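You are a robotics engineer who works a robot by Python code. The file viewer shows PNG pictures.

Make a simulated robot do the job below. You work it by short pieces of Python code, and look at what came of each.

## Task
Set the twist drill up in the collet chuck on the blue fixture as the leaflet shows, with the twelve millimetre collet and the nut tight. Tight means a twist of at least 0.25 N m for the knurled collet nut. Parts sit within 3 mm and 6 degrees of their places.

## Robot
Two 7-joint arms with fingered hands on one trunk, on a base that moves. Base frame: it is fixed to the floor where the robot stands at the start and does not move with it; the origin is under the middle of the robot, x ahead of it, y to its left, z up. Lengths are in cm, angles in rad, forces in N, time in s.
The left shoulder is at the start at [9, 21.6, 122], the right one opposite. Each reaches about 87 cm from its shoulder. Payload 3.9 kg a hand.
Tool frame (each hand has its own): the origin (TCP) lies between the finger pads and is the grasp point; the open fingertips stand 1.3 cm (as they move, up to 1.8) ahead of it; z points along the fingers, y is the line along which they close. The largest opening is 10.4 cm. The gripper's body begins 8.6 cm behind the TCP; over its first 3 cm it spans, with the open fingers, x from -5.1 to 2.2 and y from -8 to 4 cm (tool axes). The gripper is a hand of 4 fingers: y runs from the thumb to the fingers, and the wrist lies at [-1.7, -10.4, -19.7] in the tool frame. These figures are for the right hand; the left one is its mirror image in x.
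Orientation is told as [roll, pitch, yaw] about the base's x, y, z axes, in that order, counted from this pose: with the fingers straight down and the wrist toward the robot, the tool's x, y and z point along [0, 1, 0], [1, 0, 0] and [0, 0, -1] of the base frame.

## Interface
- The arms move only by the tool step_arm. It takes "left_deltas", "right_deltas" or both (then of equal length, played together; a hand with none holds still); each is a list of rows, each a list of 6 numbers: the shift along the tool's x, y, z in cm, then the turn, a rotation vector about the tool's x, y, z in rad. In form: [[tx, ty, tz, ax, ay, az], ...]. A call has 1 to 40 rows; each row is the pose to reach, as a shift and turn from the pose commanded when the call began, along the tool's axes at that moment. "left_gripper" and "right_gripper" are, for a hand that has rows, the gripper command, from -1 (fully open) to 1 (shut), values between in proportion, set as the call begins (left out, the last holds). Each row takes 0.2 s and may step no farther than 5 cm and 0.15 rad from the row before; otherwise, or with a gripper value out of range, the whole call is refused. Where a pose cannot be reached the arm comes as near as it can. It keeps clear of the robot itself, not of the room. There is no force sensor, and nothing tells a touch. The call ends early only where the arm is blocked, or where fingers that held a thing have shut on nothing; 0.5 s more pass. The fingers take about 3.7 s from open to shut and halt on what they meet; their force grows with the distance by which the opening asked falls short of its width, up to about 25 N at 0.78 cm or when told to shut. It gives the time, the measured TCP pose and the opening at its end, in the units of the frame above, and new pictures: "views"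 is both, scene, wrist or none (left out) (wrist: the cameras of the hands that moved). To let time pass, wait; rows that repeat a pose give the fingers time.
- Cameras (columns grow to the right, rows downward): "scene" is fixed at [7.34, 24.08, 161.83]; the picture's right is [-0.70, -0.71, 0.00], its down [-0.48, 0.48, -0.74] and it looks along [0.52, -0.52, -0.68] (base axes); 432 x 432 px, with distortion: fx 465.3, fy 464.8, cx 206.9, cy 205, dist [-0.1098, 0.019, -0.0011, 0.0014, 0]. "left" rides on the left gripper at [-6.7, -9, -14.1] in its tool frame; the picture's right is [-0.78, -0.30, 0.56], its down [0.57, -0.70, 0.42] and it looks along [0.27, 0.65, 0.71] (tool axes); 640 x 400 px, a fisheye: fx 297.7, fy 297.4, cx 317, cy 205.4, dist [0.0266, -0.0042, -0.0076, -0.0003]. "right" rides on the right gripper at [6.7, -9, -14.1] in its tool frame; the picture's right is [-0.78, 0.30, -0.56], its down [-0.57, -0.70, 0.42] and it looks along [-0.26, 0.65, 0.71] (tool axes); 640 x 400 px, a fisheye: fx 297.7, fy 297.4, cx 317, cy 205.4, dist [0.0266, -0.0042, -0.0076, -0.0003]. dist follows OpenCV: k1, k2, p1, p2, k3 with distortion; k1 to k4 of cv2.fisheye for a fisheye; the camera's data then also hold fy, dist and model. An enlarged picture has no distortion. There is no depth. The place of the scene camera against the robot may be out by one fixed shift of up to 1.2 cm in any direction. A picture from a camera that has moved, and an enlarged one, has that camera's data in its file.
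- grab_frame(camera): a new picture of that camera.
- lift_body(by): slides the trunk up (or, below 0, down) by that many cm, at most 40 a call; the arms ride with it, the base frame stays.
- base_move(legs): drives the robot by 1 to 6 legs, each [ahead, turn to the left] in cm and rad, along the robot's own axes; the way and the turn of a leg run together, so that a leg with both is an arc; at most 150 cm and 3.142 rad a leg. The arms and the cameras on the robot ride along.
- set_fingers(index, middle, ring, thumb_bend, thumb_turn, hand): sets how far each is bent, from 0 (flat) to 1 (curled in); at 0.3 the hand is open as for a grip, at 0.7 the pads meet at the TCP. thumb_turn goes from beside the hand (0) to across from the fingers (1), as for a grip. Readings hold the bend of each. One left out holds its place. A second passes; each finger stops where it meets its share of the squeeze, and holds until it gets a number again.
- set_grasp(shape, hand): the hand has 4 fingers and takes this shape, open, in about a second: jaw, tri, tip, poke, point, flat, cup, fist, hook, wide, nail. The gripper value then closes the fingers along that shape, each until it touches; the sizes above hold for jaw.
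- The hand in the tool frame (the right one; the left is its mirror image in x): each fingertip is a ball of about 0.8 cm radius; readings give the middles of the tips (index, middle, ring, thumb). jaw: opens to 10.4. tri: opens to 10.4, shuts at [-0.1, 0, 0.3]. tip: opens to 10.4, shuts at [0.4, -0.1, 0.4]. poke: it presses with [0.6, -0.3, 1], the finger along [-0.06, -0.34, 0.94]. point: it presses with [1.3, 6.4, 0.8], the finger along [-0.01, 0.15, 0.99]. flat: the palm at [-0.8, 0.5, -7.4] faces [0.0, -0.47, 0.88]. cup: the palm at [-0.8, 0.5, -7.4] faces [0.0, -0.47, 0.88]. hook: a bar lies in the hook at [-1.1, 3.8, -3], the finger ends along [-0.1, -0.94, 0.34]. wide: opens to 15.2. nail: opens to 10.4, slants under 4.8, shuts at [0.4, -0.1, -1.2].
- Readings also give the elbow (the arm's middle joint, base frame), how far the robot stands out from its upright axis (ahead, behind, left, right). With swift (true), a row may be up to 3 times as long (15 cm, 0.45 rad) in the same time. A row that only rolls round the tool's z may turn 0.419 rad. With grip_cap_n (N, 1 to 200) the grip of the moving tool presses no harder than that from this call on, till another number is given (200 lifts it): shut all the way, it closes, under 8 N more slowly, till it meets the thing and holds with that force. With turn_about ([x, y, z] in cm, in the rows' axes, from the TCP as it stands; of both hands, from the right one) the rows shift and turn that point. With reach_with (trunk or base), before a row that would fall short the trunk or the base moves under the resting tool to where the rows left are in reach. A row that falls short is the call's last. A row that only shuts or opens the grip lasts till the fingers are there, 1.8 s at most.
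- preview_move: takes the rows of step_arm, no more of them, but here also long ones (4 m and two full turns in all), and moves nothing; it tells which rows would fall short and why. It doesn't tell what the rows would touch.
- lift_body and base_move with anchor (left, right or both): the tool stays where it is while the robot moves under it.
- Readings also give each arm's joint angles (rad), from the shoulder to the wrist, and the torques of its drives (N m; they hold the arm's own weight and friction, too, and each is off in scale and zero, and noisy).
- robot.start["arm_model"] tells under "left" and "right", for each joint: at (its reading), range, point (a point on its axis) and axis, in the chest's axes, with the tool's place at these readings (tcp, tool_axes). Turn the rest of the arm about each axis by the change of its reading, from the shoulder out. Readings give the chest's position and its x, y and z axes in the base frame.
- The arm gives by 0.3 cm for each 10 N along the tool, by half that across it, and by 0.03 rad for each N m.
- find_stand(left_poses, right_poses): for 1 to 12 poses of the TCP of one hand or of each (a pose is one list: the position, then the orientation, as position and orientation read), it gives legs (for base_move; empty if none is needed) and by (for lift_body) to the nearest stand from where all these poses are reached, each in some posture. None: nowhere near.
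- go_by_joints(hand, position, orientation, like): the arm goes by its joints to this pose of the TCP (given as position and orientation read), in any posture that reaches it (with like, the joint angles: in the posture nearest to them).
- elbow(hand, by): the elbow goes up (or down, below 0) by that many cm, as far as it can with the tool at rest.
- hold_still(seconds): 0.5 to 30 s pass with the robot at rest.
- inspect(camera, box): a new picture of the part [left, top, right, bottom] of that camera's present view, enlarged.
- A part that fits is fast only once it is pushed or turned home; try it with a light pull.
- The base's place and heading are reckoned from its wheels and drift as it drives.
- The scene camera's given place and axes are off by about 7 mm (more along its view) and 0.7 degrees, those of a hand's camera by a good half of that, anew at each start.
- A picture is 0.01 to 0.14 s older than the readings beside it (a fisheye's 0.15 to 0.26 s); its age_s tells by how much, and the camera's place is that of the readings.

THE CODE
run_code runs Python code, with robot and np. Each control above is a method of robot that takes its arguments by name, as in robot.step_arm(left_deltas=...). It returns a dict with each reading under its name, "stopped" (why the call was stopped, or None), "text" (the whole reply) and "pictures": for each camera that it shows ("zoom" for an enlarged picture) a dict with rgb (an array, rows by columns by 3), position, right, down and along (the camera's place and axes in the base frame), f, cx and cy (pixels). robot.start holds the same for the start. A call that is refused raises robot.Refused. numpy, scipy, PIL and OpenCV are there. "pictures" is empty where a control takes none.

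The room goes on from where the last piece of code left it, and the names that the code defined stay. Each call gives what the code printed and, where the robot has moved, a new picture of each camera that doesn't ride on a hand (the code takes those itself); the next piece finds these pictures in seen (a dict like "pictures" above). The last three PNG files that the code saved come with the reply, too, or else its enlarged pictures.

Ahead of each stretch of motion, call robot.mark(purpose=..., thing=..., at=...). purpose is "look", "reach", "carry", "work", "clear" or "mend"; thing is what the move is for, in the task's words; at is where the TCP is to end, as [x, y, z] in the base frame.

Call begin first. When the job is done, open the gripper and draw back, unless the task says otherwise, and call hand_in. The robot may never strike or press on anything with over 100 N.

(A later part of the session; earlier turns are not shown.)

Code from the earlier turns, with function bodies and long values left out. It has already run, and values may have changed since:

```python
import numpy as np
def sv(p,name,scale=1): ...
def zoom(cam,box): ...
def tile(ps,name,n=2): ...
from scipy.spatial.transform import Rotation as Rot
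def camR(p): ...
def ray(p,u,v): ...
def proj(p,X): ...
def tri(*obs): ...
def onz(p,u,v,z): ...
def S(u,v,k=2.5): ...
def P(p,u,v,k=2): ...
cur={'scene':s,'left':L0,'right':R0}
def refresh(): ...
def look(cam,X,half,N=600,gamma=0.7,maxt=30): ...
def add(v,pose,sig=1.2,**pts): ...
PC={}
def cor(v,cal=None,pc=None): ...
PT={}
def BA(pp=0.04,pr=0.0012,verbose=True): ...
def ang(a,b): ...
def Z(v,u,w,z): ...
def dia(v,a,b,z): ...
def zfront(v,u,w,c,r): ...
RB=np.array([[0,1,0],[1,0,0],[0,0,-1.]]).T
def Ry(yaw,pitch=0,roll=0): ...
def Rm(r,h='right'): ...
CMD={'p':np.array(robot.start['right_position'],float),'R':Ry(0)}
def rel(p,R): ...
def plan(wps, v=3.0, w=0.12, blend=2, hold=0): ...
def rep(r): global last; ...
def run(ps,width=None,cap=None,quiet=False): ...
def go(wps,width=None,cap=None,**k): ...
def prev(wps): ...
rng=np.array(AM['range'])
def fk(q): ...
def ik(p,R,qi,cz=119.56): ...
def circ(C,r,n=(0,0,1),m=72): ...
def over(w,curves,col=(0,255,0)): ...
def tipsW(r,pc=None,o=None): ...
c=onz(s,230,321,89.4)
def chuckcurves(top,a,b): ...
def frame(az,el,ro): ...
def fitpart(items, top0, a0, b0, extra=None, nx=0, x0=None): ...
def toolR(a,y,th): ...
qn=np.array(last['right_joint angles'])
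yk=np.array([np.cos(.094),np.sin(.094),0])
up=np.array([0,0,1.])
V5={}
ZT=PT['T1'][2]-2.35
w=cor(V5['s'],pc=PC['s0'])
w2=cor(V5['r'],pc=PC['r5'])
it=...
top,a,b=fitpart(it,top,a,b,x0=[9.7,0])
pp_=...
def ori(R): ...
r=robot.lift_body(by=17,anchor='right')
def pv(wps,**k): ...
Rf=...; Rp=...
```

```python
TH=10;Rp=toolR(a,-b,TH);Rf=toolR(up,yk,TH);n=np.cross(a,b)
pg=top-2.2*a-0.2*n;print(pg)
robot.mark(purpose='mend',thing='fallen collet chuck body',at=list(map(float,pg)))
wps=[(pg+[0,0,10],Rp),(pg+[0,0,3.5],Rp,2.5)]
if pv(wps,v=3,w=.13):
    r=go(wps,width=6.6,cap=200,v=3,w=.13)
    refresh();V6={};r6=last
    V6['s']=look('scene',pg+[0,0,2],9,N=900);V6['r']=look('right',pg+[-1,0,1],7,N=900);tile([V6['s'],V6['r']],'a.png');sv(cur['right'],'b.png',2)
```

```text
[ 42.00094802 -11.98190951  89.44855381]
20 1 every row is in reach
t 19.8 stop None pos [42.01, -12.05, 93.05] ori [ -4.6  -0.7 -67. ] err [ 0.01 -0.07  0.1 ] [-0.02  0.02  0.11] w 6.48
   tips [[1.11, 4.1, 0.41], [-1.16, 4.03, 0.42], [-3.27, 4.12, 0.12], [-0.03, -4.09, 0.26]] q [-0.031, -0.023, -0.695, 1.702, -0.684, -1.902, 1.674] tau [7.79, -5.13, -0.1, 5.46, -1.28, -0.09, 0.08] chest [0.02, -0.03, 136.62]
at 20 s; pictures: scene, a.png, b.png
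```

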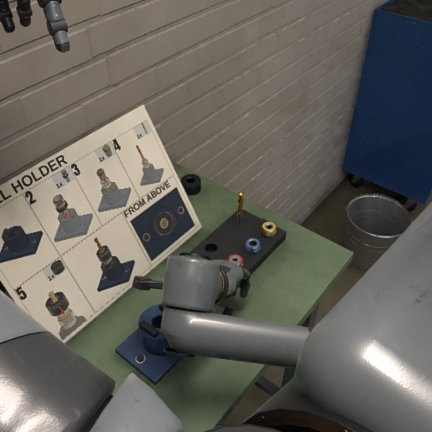

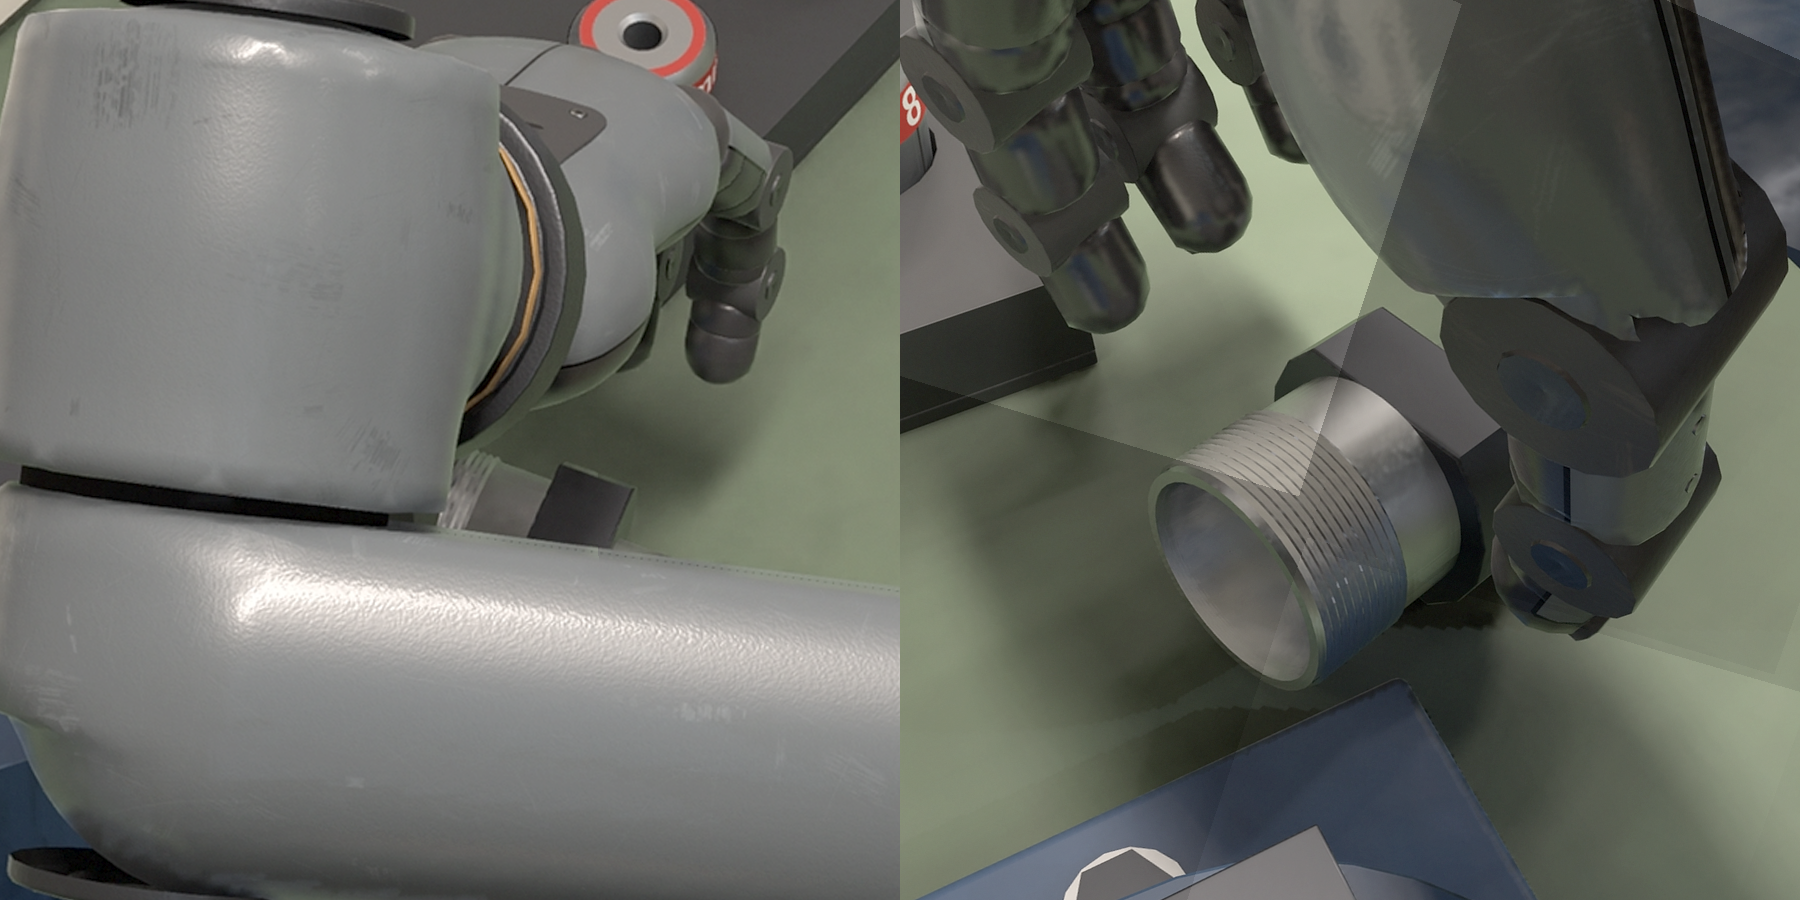

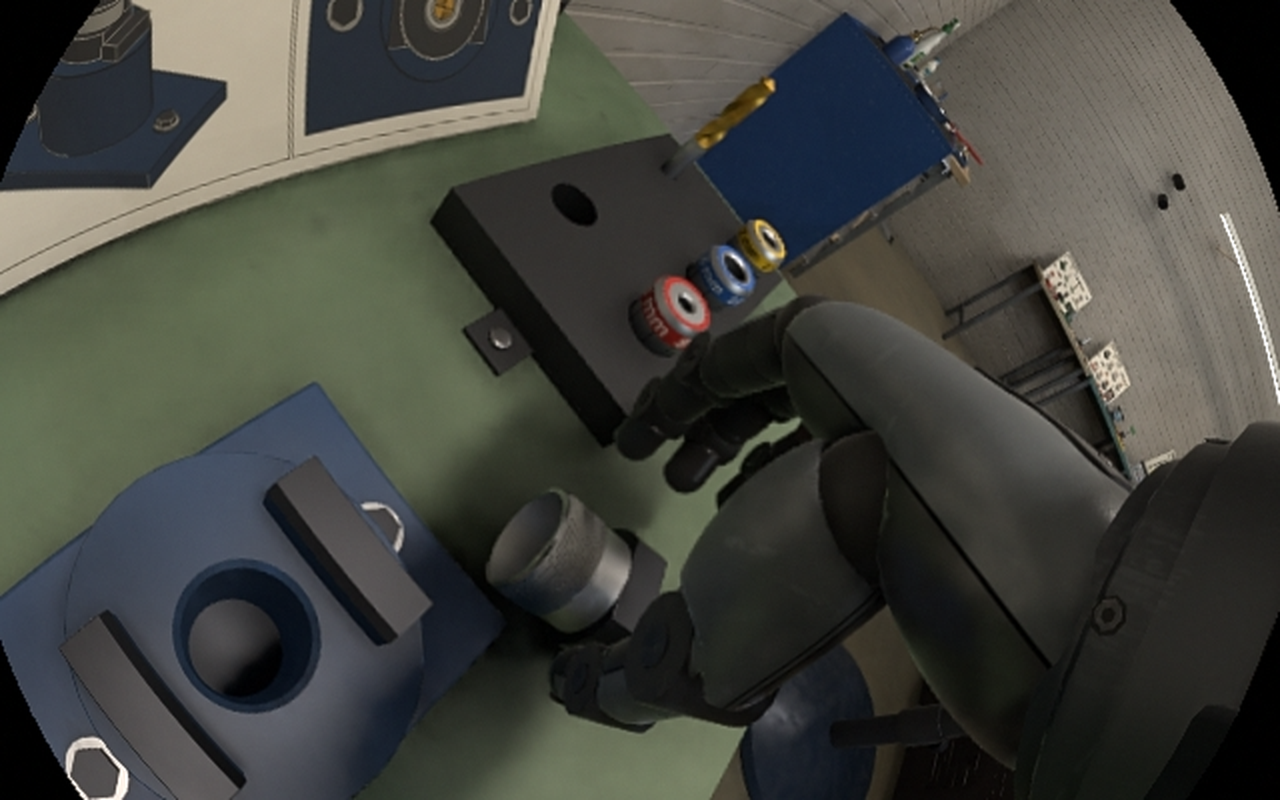

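```python
V6['f']=look('right',[46.24,-1.85,94.5],5,N=700);V6['t']=look('right',[53,-24,91.5],11,N=900)
sv(V6['f'],'a.png');sv(V6['t'],'b.png')
T=tipsW(last)
ws=[cor(V6['s'],pc=PC['s0']),cor(V6['r'])]
tile([over(w,[circ(t,.8,t-w['position'],30) for t in T]+chuckcurves(top,a,b)) for w in ws],'c.png')
```

```text
at 20 s; pictures: a.png, b.png, c.png
```

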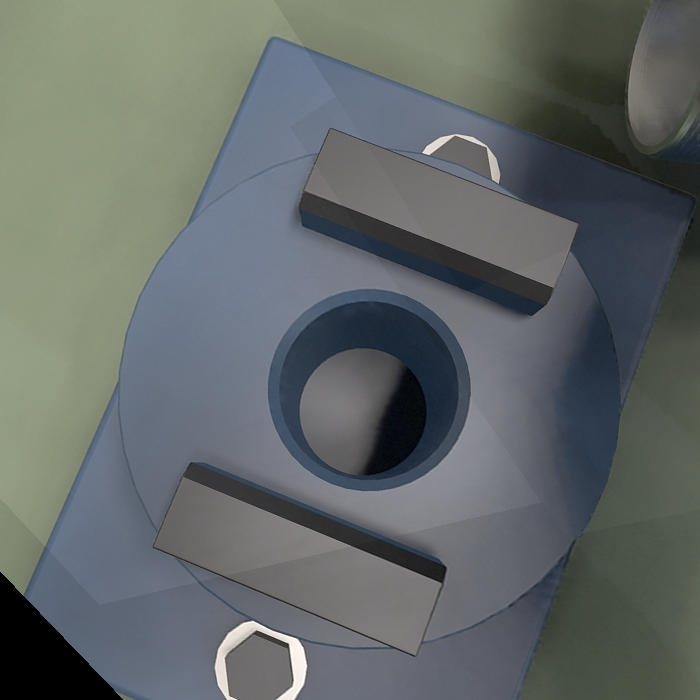

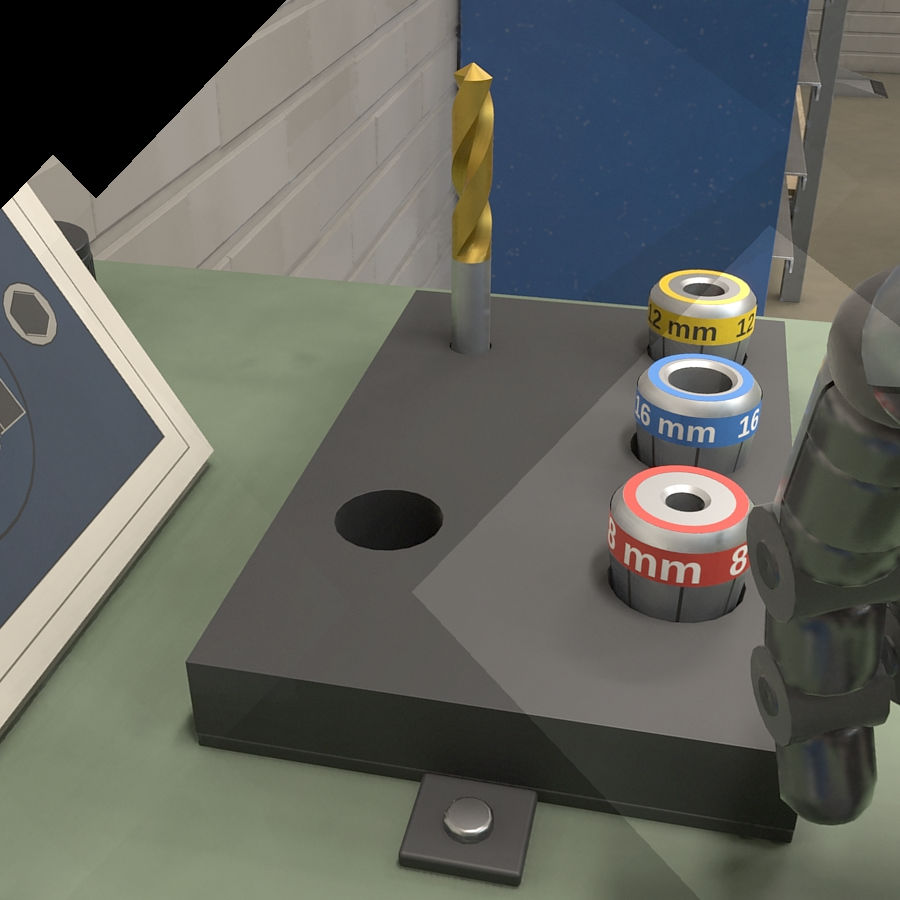

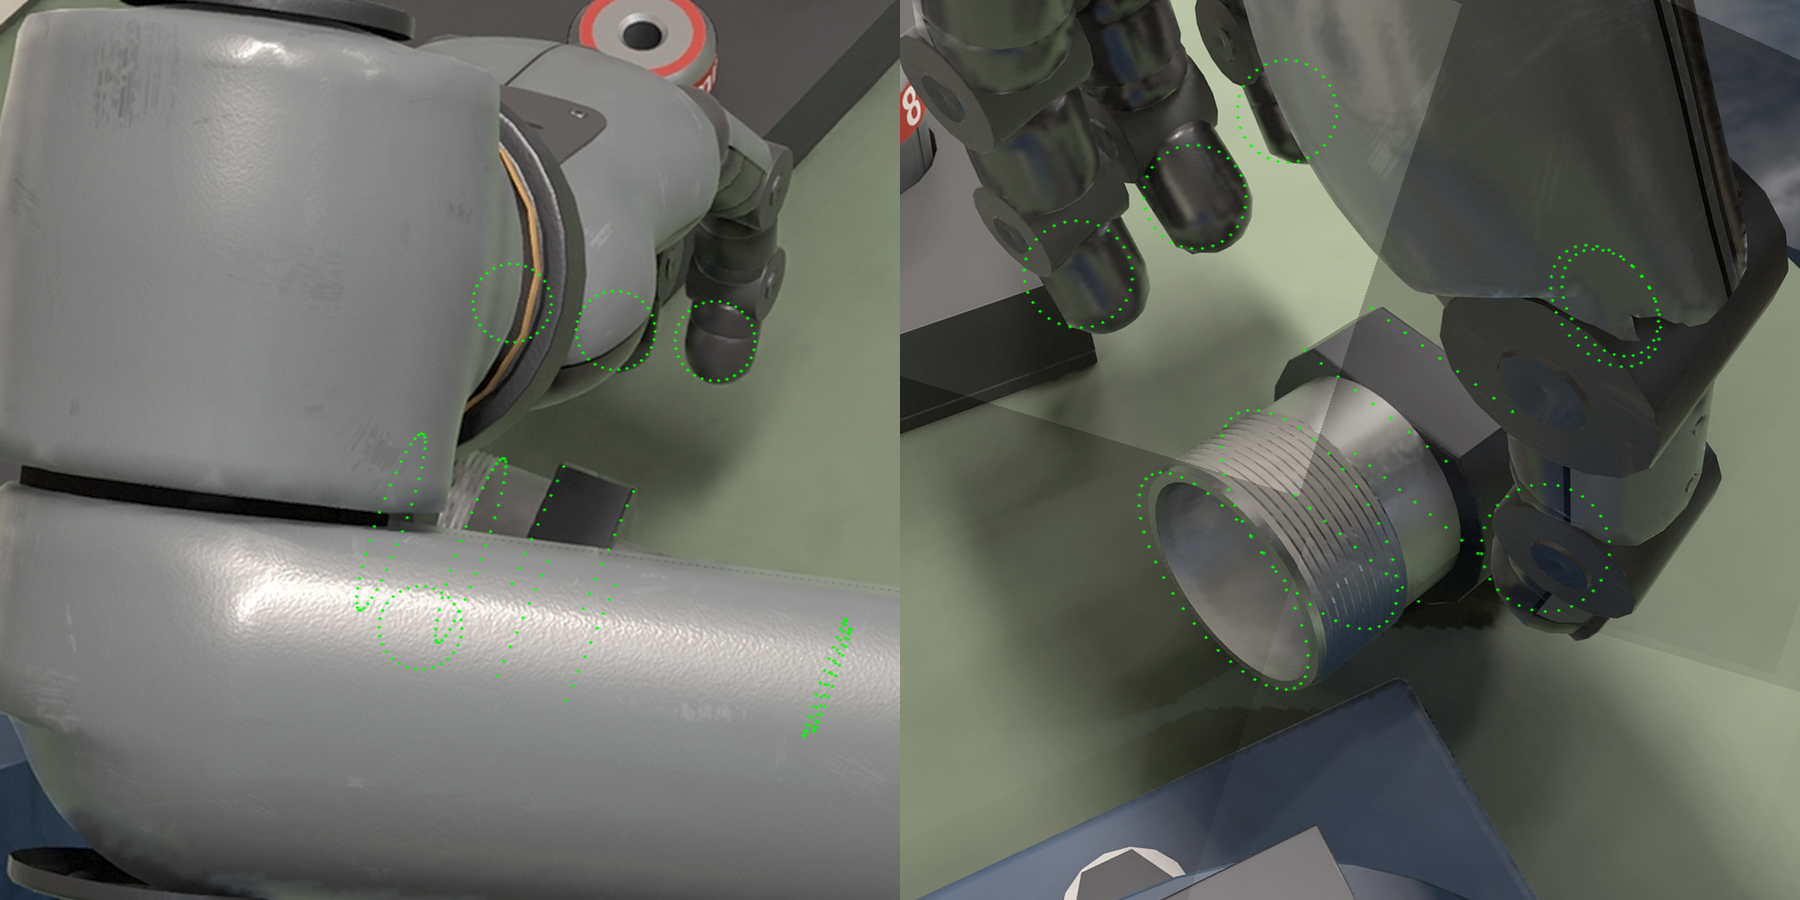

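```python
add(V6['f'],'r6',sig=2,kRf=(330,128),kRn=(578,224),kLf=(153,547),kLn=(417,656),hole=(369,389))
add(V6['t'],'r6',sig=1.3,T2=(187,661),T3=(417,290),drill=(473,63),yel=(704,286),blue=(699,376),red=(685,497),b1=(467,816),aBR=(165,436),cs=(389,518))
add(V6['r'],'r6',sig=2,gb=(484,307),gc=(561,461))
BA(pp=.08,pr=.005);ZT=PT['T1'][2]-2.35
w=cor(V5['s'],pc=PC['s0']);w2=cor(V5['r'],pc=PC['r5'])
it=[((w if x[0]['cam']=='scene' else w2),)+x[1:] for x in it]
top,a,b=fitpart(it,top,a,b,x0=[9.7,0]);n=np.cross(a,b);print(top,ZT)
T=tipsW(last,PC['r6'],V6['r']['position'])
print('tips in chuck frame (d,b,n)',np.c_[(top-T)@a,(T-top)@b,(T-top)@n].round(2))
T2=T-[0,0,3.6];print('after 3.6 down',np.c_[(top-T2)@a,(T2-top)@b,(T2-top)@n,T2[:,2]-ZT].round(2))
ws=[cor(V6['s'],pc=PC['s0']),cor(V6['r'],pc=PC['r6'])]
tile([over(w,[circ(t,.8,t-w['position'],30) for t in T]+chuckcurves(top,a,b)) for w in ws],'c.png')
```

```text
rms 0.52 [('drill', 'r0', array([ 2.8, -0.5]))]
scene [ 0.07 -0.03 -0.21] [ 0.58 -0.29  0.56] sd [0.23 0.23 0.25]
left [ 0.13 -0.09 -0.06] [0.04 0.04 0.08] sd [0.15 0.14 0.16]
right [-0.1  -0.44  0.15] [0.39 0.17 0.05] sd [0.12 0.11 0.14]
l0 [-0.   -0.02  0.  ] [ 0.02  0.01 -0.13]
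r0 [ 0.01 -0.02 -0.04] [-0.11 -0.12  0.19]
r1 [0.01 0.02 0.03] [-0.01  0.22 -0.52]
r5 [-0.03  0.01  0.03] [ 0.12 -0.13  0.17]
r6 [ 0.02 -0.   -0.02] [-0.19 -0.    0.16]
s0 [-0.  0.  0.] [ 0.01 -0.33 -0.05]
T1 [ 44.53 -18.18  90.21] [0.07 0.07 0.22]
T2 [ 56.95 -16.94  90.2 ] [0.08 0.07 0.22]
T3 [ 58.86 -36.85  90.21] [0.11 0.1  0.22]
T4 [ 46.43 -38.03  90.21] [0.1  0.09 0.22]
aBL [ 61.37 -12.26  89.62] [0.1  0.08 0.24]
aBR [ 62.68 -25.95  89.62] [0.1  0.09 0.23]
aTL [ 66.26 -11.81  98.12] [0.1  0.09 0.22]
aTR [ 67.55 -25.47  98.16] [0.11 0.09 0.23]
b1 [ 50.64 -16.3   88.46] [0.08 0.07 0.23]
bL [45.7   3.55 89.6 ] [0.09 0.09 0.23]
bR [46.72 -7.25 89.6 ] [0.08 0.07 0.23]
blue [ 48.2  -28.77  92.42] [0.08 0.07 0.22]
chuck [ 54.8  -23.18  97.81] [0.07 0.06 0.21]
cs [ 54.79 -23.18  90.18] [0.08 0.07 0.23]
drill [ 55.75 -33.13  98.96] [0.09 0.08 0.21]
ds [ 55.75 -33.15  90.24] [0.1  0.09 0.23]
f1 [ 53.97 -21.01  94.79] [0.08 0.07 0.22]
f1b [ 53.97 -20.97  93.29] [0.08 0.07 0.22]
f2 [ 52.5  -23.61  94.81] [0.07 0.06 0.22]
f2b [ 52.49 -23.61  93.3 ] [0.08 0.07 0.22]
fTR [ 75.36 -25.35 111.78] [0.12 0.1  0.21]
ga [ 41.59 -13.7   91.61] [0.08 0.08 0.25]
gb [ 40.22 -14.31  91.4 ] [0.08 0.08 0.23]
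gc [ 40.41 -10.89  91.5 ] [0.07 0.07 0.23]
gd [ 39.03 -11.52  91.39] [0.08 0.08 0.24]
hole [46.21 -1.84 94.41] [0.08 0.08 0.22]
kLf [47.72  1.31 95.48] [0.08 0.08 0.21]
kLn [44.15  0.97 95.49] [0.08 0.08 0.21]
kRf [48.28 -4.65 95.48] [0.07 0.07 0.21]
kRn [44.72 -4.98 95.48] [0.07 0.07 0.21]
nut [ 74.05 -35.48  90.71] [0.14 0.11 0.24]
red [ 47.73 -22.85  92.43] [0.07 0.06 0.22]
yel [ 48.88 -34.82  92.43] [0.09 0.08 0.22]
res [-1.2 -1.7  1.8 -1.3 -0.2  0.5 -0.3 -1.6  1.6 -1.2 -1.7  1.5 -0.4  2.6 -3.   3.8 -0.1 -0.  -1.4  0.4 -1.8 -1.  -0.7  0.  -0.3  0.4  0.1  1.1 -0.5
  0.   0.  -0.  -0.   0.   0. ] x [ 9.62 -0.06]
[ 43.97431233 -11.09119655  89.9735224 ] 87.86209452390044
tips in chuck frame (d,b,n) [[ 0.82 -4.32  2.7 ]
 [ 3.06 -4.26  3.08]
 [ 5.08 -4.36  3.74]
 [ 1.96  3.87  3.01]]
after 3.6 down [[ 1.15 -4.28 -0.89  1.17]
 [ 3.39 -4.22 -0.5   1.34]
 [ 5.41 -4.32  0.16  1.81]
 [ 2.3   3.9  -0.58  1.29]]
at 20 s; pictures: c.png
```

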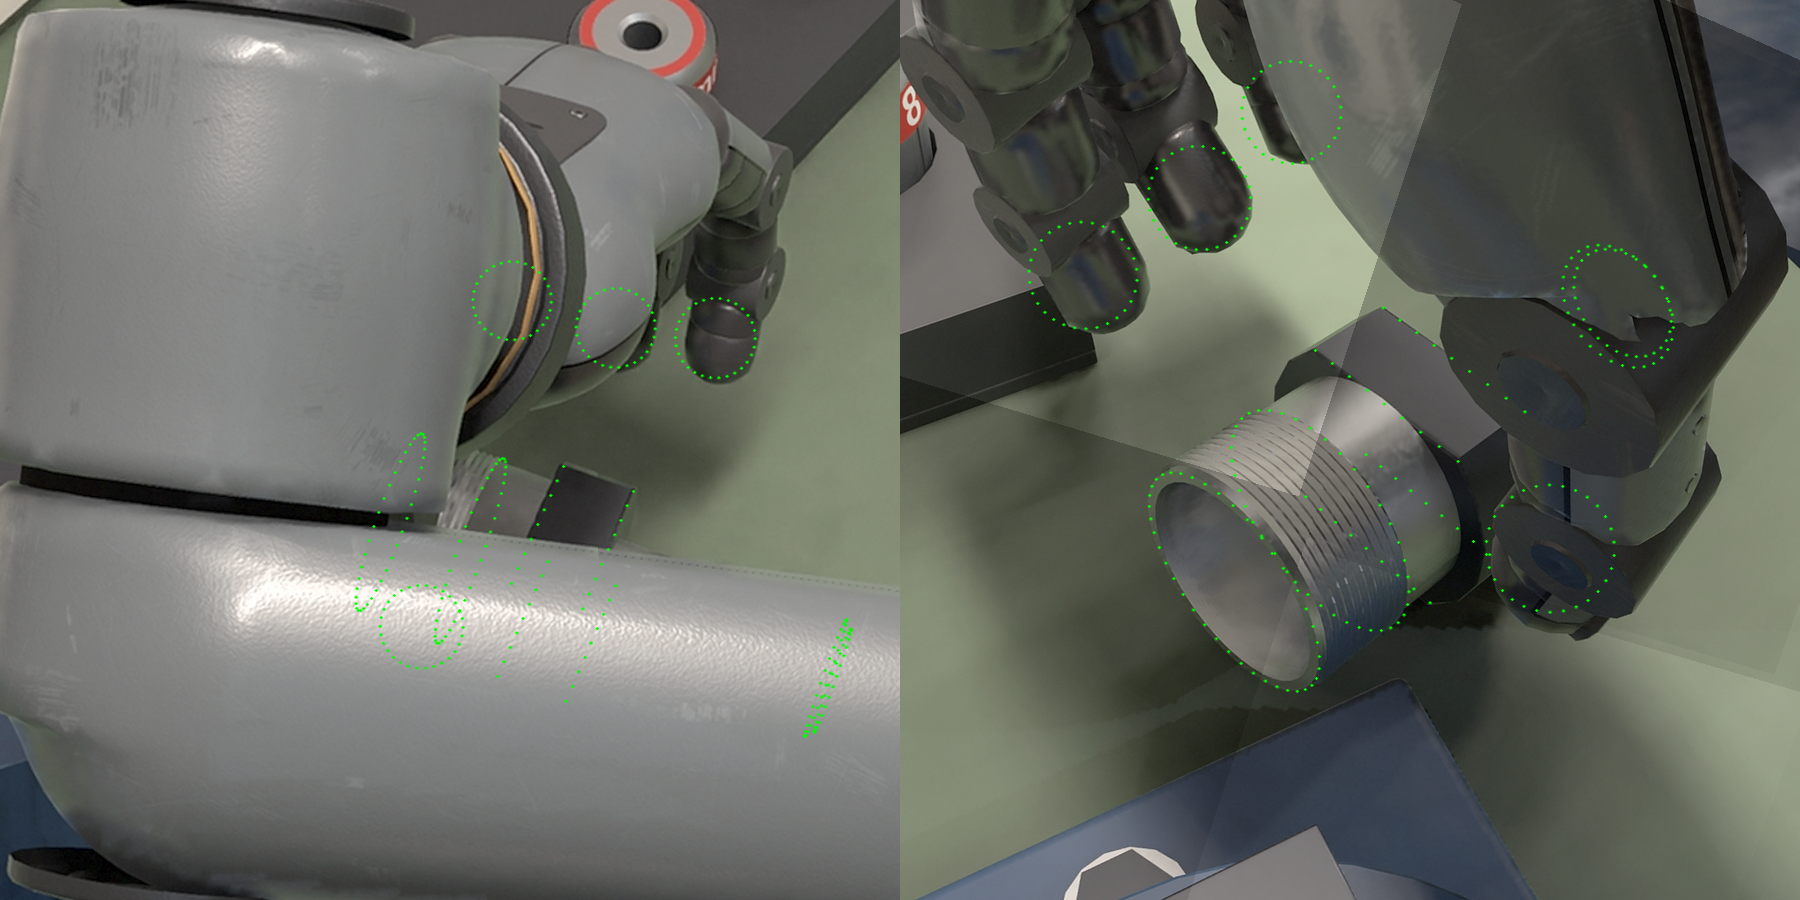

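```python
r=go([(CMD['p']+[0,0,-3.45]+0.1*b,Rp)],v=1.5)
r=run([(CMD['p'],CMD['R'])]*4,width=0)
print(r['right_bend'])
def handview(half=6,N=700,off=(0,0,0),gamma=.6):
    # a view fixed to the tool, so that slip shows directly
    refresh();return look('right',np.array(last['right_position'])+Rm(last)@np.array(off,float),half,N=N,gamma=gamma)
V7={};V7['r']=handview(N=900);r7=last;sv(over(cor(V7['r'],pc=PC['r6']),chuckcurves(top,a,b)),'a.png')
T=tipsW(last,PC['r6'],V7['r']['position']);print(np.c_[(top-T)@a,(T-top)@b,(T-top)@n].round(2))
try:
    V7['l']=look('left',pg,9,N=700);sv(V7['l'],'b.png')
except Exception as e:print(e)
```

```text
t 21.1 stop None pos [41.85, -12.06, 89.31] ori [ -4.6  -0.9 -67. ] err [-0.11 -0.17 -0.19] [-0.25 -0.01  0.11] w 6.48
   tips [[1.11, 4.1, 0.41], [-1.16, 4.03, 0.42], [-3.27, 4.12, 0.12], [-0.03, -4.09, 0.26]] q [-0.044, -0.021, -0.695, 1.607, -0.672, -1.817, 1.737] tau [7.43, -4.91, -0.22, 6.12, -1.37, -0.14, 0.06] chest [0.01, -0.02, 136.62]
t 24.6 stop None pos [41.86, -12.01, 89.35] ori [ -4.5  -0.7 -67. ] err [-0.1  -0.12 -0.15] [-0.03 -0.1   0.12] w 1.91
   tips [[0.82, 0.96, 0.25], [-1.11, 1.85, 0.33], [-3.12, 1.63, -0.02], [0.1, -1.17, 0.11]] q [-0.045, -0.021, -0.696, 1.609, -0.674, -1.817, 1.738] tau [8.06, -5.09, -0.4, 7.45, -2.04, -0.35, 0.05] chest [0.05, -0.04, 136.62]
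[0.7, 0.63, 0.64, 0.62, 1.0]
[[ 1.56 -1.05 -0.78]
 [ 3.47 -1.95 -0.52]
 [ 5.39 -1.73  0.17]
 [ 2.26  1.08 -0.53]]
at 25 s; pictures: scene, a.png, b.png
```

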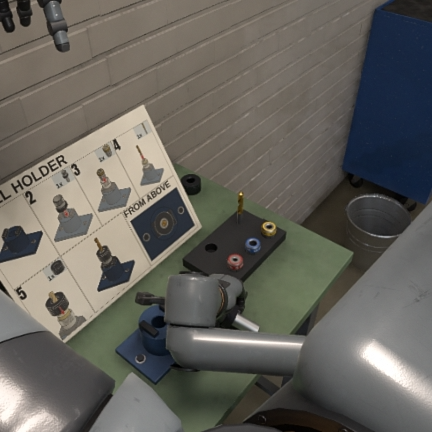

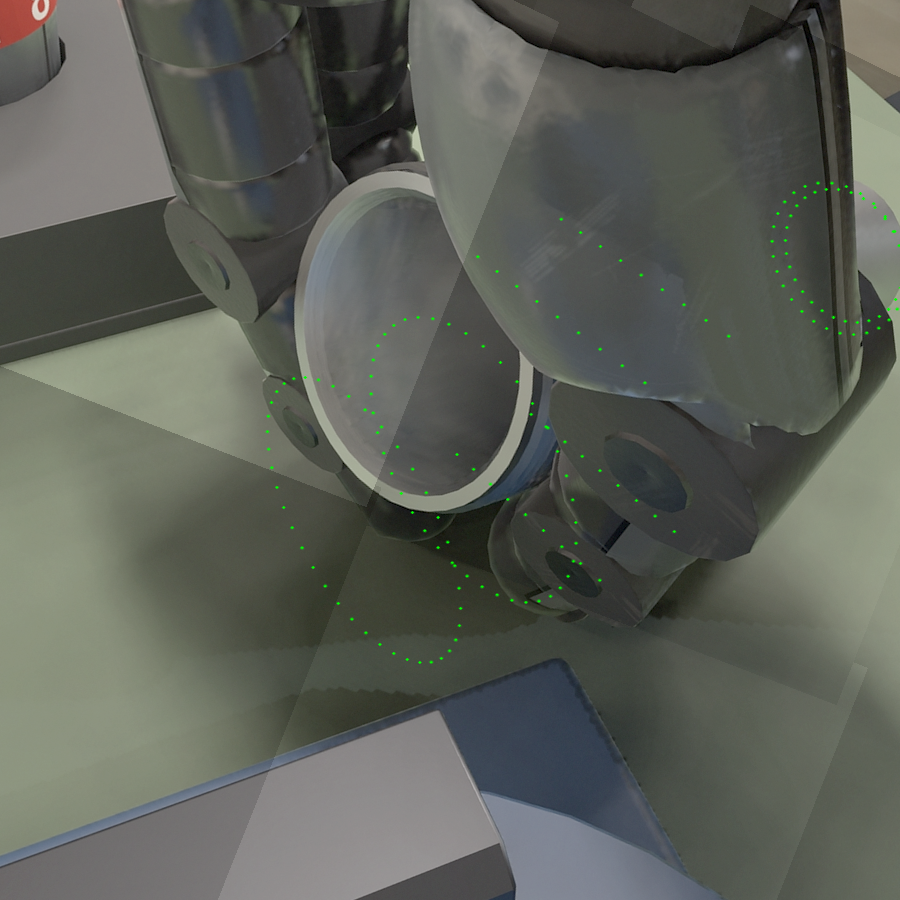

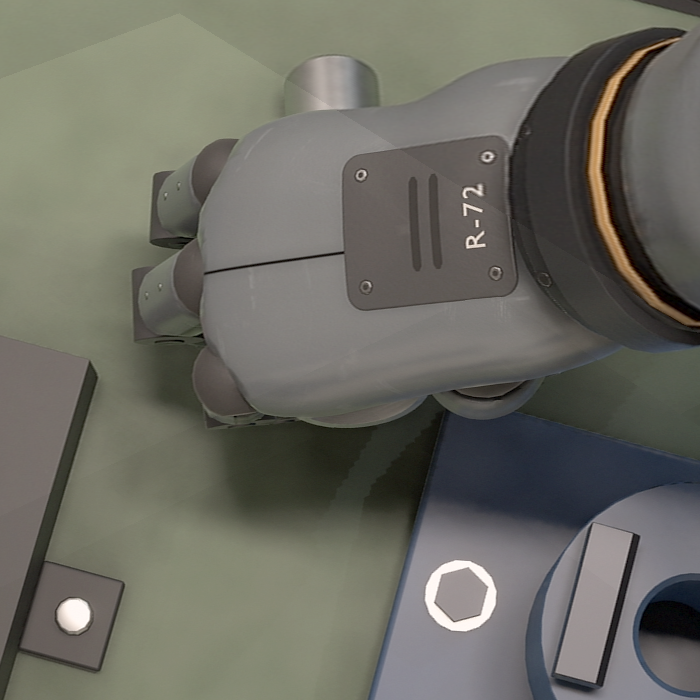

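```python
V7['s']=look('scene',[37,-14,90],6,N=700);sv(V7['s'],'a.png')
V7['l2']=look('left',[46,-10,90],14,N=900);sv(V7['l2'],'b.png')
V7['r2']=look('right',[38,-13,90],7,N=700,gamma=.5);sv(V7['r2'],'c.png')
print(last['text'])
```

```text
time_s: 24.6
left_position: [62.7, -0.88, 140.95]
left_orientation: [0.0, 0.0, 0.0]
left_width: 10.36
left_shape: jaw
left_bend: [0.3, 0.3, 0.3, 0.3, 0.98]
left_fingertips: [[-1.28, 5.87, 0.29], [1.13, 5.95, 0.44], [3.49, 5.99, -0.03], [-0.05, -6.09, 0.12]]
left_joint angles: [1.806, 0.726, -1.061, 1.206, -1.864, 1.562, -2.302]
left_joint torques: [15.91, 5.66, 8.41, -1.69, -0.03, -0.83, -0.21]
left_elbow: [35.25, 28.56, 149.31]
right_position: [41.86, -12.01, 89.35]
right_orientation: [-0.078, -0.013, -1.169]
right_width: 1.91
right_shape: jaw
right_bend: [0.7, 0.63, 0.64, 0.62, 1.0]
right_fingertips: [[0.82, 0.96, 0.25], [-1.11, 1.85, 0.33], [-3.12, 1.63, -0.02], [0.1, -1.17, 0.11]]
right_joint angles: [-0.045, -0.021, -0.696, 1.609, -0.674, -1.817, 1.738]
right_joint torques: [8.06, -5.09, -0.4, 7.45, -2.04, -0.35, 0.05]
right_elbow: [8.04, -20.13, 107.43]
right joints allow a turn about the tool's z of: [0.175, -5.76]
trunk travel left (down, up): [-81.9, 12.1]
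robot x, y, heading: [-0.75, -0.17, 0.001]
stands out: [70.4, 23.5, 35.8, 28.9]
chest position: [0.05, -0.04, 136.62]
chest axes: [[1.0, 0.0, -0.0006], [0.0, 1.0, 0.0002], [0.0006, -0.0002, 1.0]]
at 25 s; pictures: a.png, b.png, c.png
```

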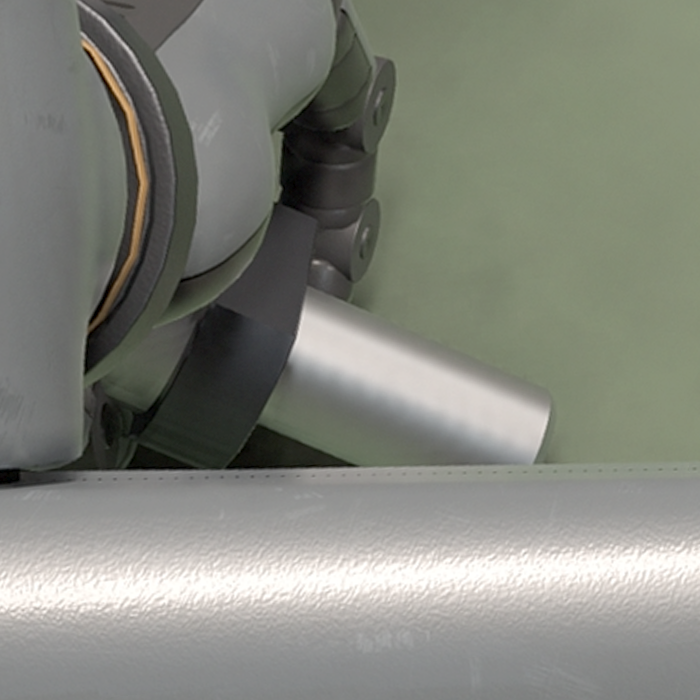

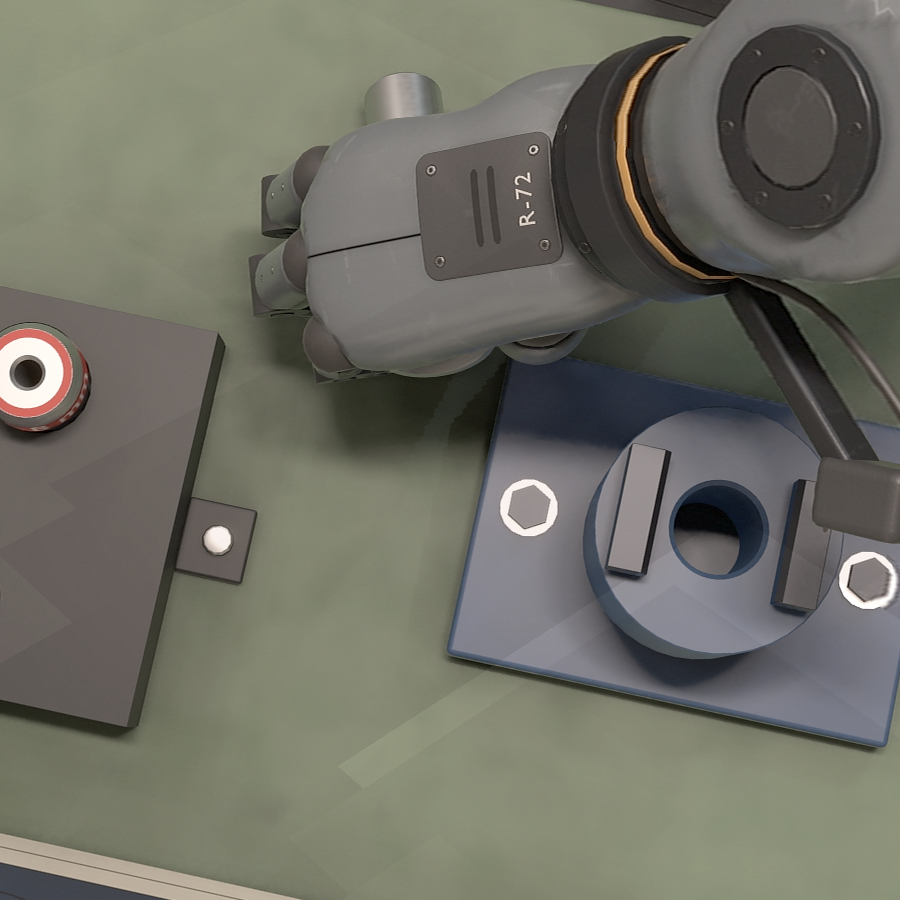

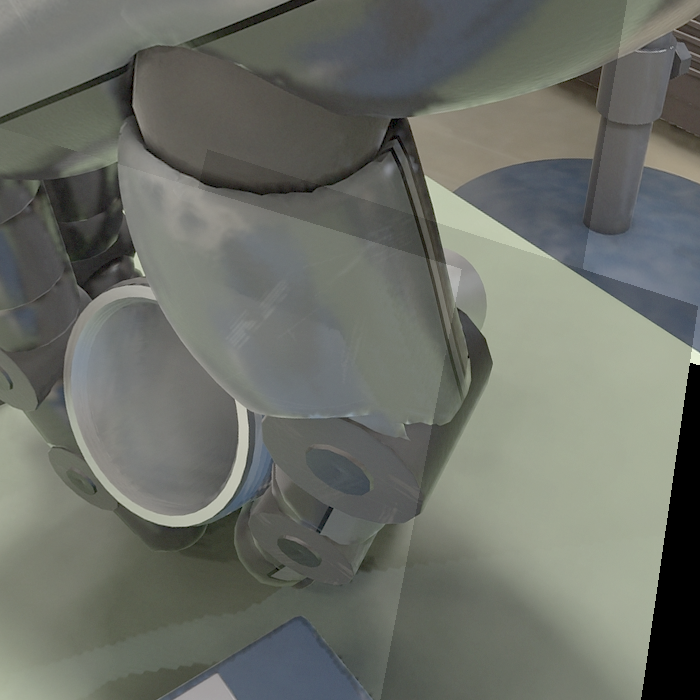

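```python
add(V7['l2'],'l7',sig=1.3,T1=(218,332),T2=(129,726),b1=(217,540),red=(27,372),bR=(529,506),kRn=(632,444),kRf=(607,566),kLf=(811,611),hole=(718,529))
BA(pp=.08,pr=.005,verbose=False);ZT=PT['T1'][2]-2.35
wr=cor(V7['r'],pc=PC['r6']);ws=cor(V7['s'],pc=PC['s0']);wl=cor(V7['l'],pc=PC['l7'])
it=[(wr,'circ',lambda e:(0,e[0]),[(305,330),(400,186),(430,495),(521,385)]),(wr,'circ',lambda e:(0,e[1]),[(295,330),(395,170),(430,512),(534,390)]),
 (wl,'sil',1.25,[(284,100),(380,100)]),(wl,'circ',(9.55,1.25),[(332,55)]),
 (ws,'sil',1.25,[(310,287),(545,394),(260,425),(355,464)]),(ws,'circ',(9.65,1.15),[(550,425)]),
 (ws,'pt',(3.1,-1.51,1.8),[(277,202)]),(ws,'pt',(4.6,1.51,1.8),[(295,337)]),(ws,'pt',(3.1,1.51,1.8),[(216,306)])]
it=it[:-3]+it[-2:]
a0,b0,_=frame(23,18,0)
t7,a7,b7=fitpart(it,top+[-.5,0,2],a0,b0,x0=[1.73,1.92],extra=lambda t,a,b,e:[(e[0]-1.73)/.03,(e[1]-1.92)/.03])
def descr(t,a,b):print(t.round(2),'az',np.degrees(np.arctan2(a[1],a[0])).round(1),'el',np.degrees(np.arcsin(a[2])).round(1),'b',b.round(3))
descr(t7,a7,b7);print('end low',(t7-9.55*a7)[2]-1.25*np.hypot(*a7[:2])-ZT)
T=tipsW(last,PC['r6'],V7['r']['position']);n7=np.cross(a7,b7);print(np.c_[(t7-T)@a7,(T-t7)@b7,(T-t7)@n7,np.hypot((T-t7)@b7,(T-t7)@n7)].round(2))
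R=Rm(last);print('in tool: top',(R.T@(t7-last['right_position'])).round(2),'a',(R.T@a7).round(3),'b',(R.T@b7).round(3))
tile([over(w,chuckcurves(t7,a7,b7)) for w in(wr,ws)],'a.png')
```

```text
rms 0.54 [('drill', 'r0', array([ 2.9, -0.5]))]
scene [ 0.11 -0.04 -0.11] [ 0.58 -0.3   0.55] sd [0.23 0.23 0.24]
left [ 0.13 -0.08 -0.09] [0.04 0.07 0.11] sd [0.15 0.14 0.16]
right [-0.11 -0.44  0.18] [0.4  0.16 0.03] sd [0.13 0.11 0.14]
res [-0.7  0.2  0.  -0.1 -0.6 -0.5  0.8 -0.3  0.5  0.8  0.   1.7 -5.7 -0.9 -0.8 -6.8  0.5  0.9 -2.1 -1.6  0.5  0.1  0.2 -0.1 -0.1  0.1 -0.4 -0.6] x [1.72 1.9 ]
[ 43.21 -11.41  92.46] az 24.9 el 22.3 b [-0.496  0.833  0.245]
end low -0.2000142689371529
[[ 1.92 -1.76 -2.48  3.04]
 [ 3.7  -2.34 -1.47  2.76]
 [ 5.33 -1.75 -0.37  1.78]
 [ 2.46  0.42 -2.67  2.71]]
in tool: top [ 1.23  0.02 -3.21] a [ 0.893 -0.025 -0.45 ] b [-0.151 -0.957 -0.247]
at 25 s; pictures: a.png
```

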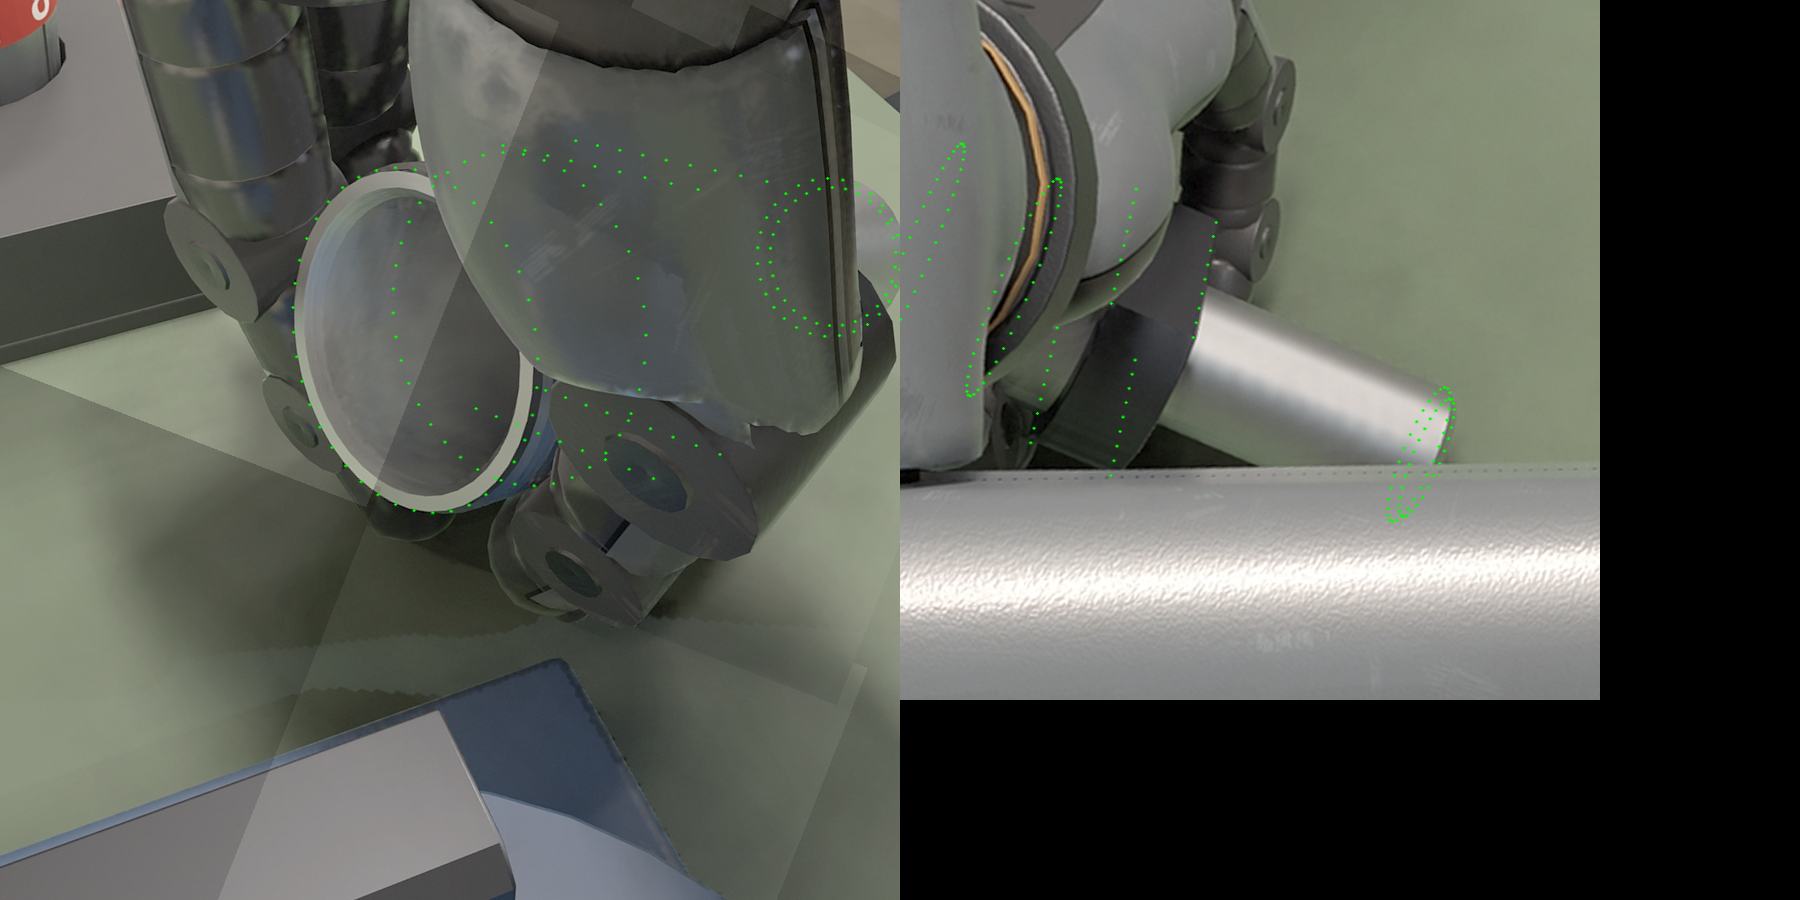

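```python
R=Rm(last);G=dict(t=R.T@(t7-np.array(last['right_position'])),a=R.T@a7,b=R.T@b7)
def Rfinal(G):return np.c_[up,-yk,np.cross(up,-yk)]@np.c_[G['a'],G['b'],np.cross(G['a'],G['b'])].T
from scipy.spatial.transform import Slerp
Rf=Rfinal(G);print(np.degrees(ori(Rf)),Rf@[-1.7,-10.4,-19.7])
Rs=CMD['R'].copy();endT=G['t']-9.55*G['a'];e0=CMD['p']+Rs@endT
sl=Slerp([0,1],Rot.from_matrix([Rs,Rf]))
def upath(u):
    R=sl(u).as_matrix();aw=R@G['a'];a_0=Rs@G['a']
    e=np.r_[e0[:2]+(np.array([42,-13.5])-e0[:2])*u,e0[2]+1.25*(np.hypot(*aw[:2])-np.hypot(*a_0[:2]))+min(u*5,.5)]
    return e-R@endT,R
HP=np.array(last['right_fingertips']+[[-4,4.5,-3],[-4,4,-7],[-4,-3,-12],[-1.7,-10.4,-19.7],[6.7,-9,-14.1]])
for u in np.linspace(0,1,6):
    p,R=upath(u);print(round(u,1),p.round(1),(p+HP@R.T)[:,2].round(1),(p+HP@R.T)[3].round(1))
print(np.degrees(Rot.from_matrix(Rs.T@Rf).magnitude()))
ok=pv([upath(u) for u in np.linspace(.05,1,20)],v=1,w=.08)
if ok:
    robot.mark(purpose='mend',thing='fallen collet chuck body',at=list(map(float,upath(1)[0])))
    r=go([upath(u) for u in np.linspace(.05,.3,6)],v=1,w=.08)
    v=handview(N=900);tile([V7['r'],v],'a.png');sv(look('scene',last['right_position'],9,N=700),'b.png')
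```

```text
[ 63.23867629   1.41823899 -11.35726205] [-13.62947011 -15.98440277   7.60765485]
0.0 [ 42.  -11.9  89.5] [ 89.2  89.3  89.8  89.4  92.9  96.8 101.7 109.1 102.9] [ 41.6 -10.8  89.4]
0.2 [ 42.5 -10.8  91.5] [ 91.3  90.8  90.9  91.5  93.5  97.5 103.  111.6 107.2] [42.  -9.7 91.5]
0.4 [ 42.7 -10.1  92.9] [ 92.8  91.9  91.5  93.   93.5  97.3 102.9 111.9 109.6] [42.  -9.2 93. ]
0.6 [ 42.7 -10.   94.1] [ 94.2  92.9  92.   94.2  93.4  96.7 101.8 110.4 110.6] [41.8 -9.3 94.2]
0.8 [ 42.5 -10.4  94.9] [ 95.3  93.7  92.4  95.1  93.3  95.9  99.9 107.4 110. ] [41.5 -9.8 95.1]
1.0 [ 42.4 -11.2  95.3] [ 95.9  94.2  92.5  95.4  93.   94.8  97.3 103.  107.9] [ 41.3 -10.8  95.4]
85.32739667739337
21 1 every row is in reach
t 26.7 stop None pos [42.64, -10.38, 92.44] ori [ 15.2   6.9 -51.2] err [-0.01  0.02  0.22] [-0.03 -0.24  0.04] w 0.35
   tips [[0.67, 0.56, 0.31], [-1.11, 0.63, 0.25], [-3.16, 1.38, -0.01], [-0.08, -0.13, -0.09]] q [-0.176, 0.248, -0.761, 1.976, -0.483, -1.489, 1.735] tau [5.78, -2.02, 1.26, 6.81, -1.48, 0.32, 0.0] chest [0.03, -0.03, 136.62]
at 27 s; pictures: scene, a.png, b.png
```

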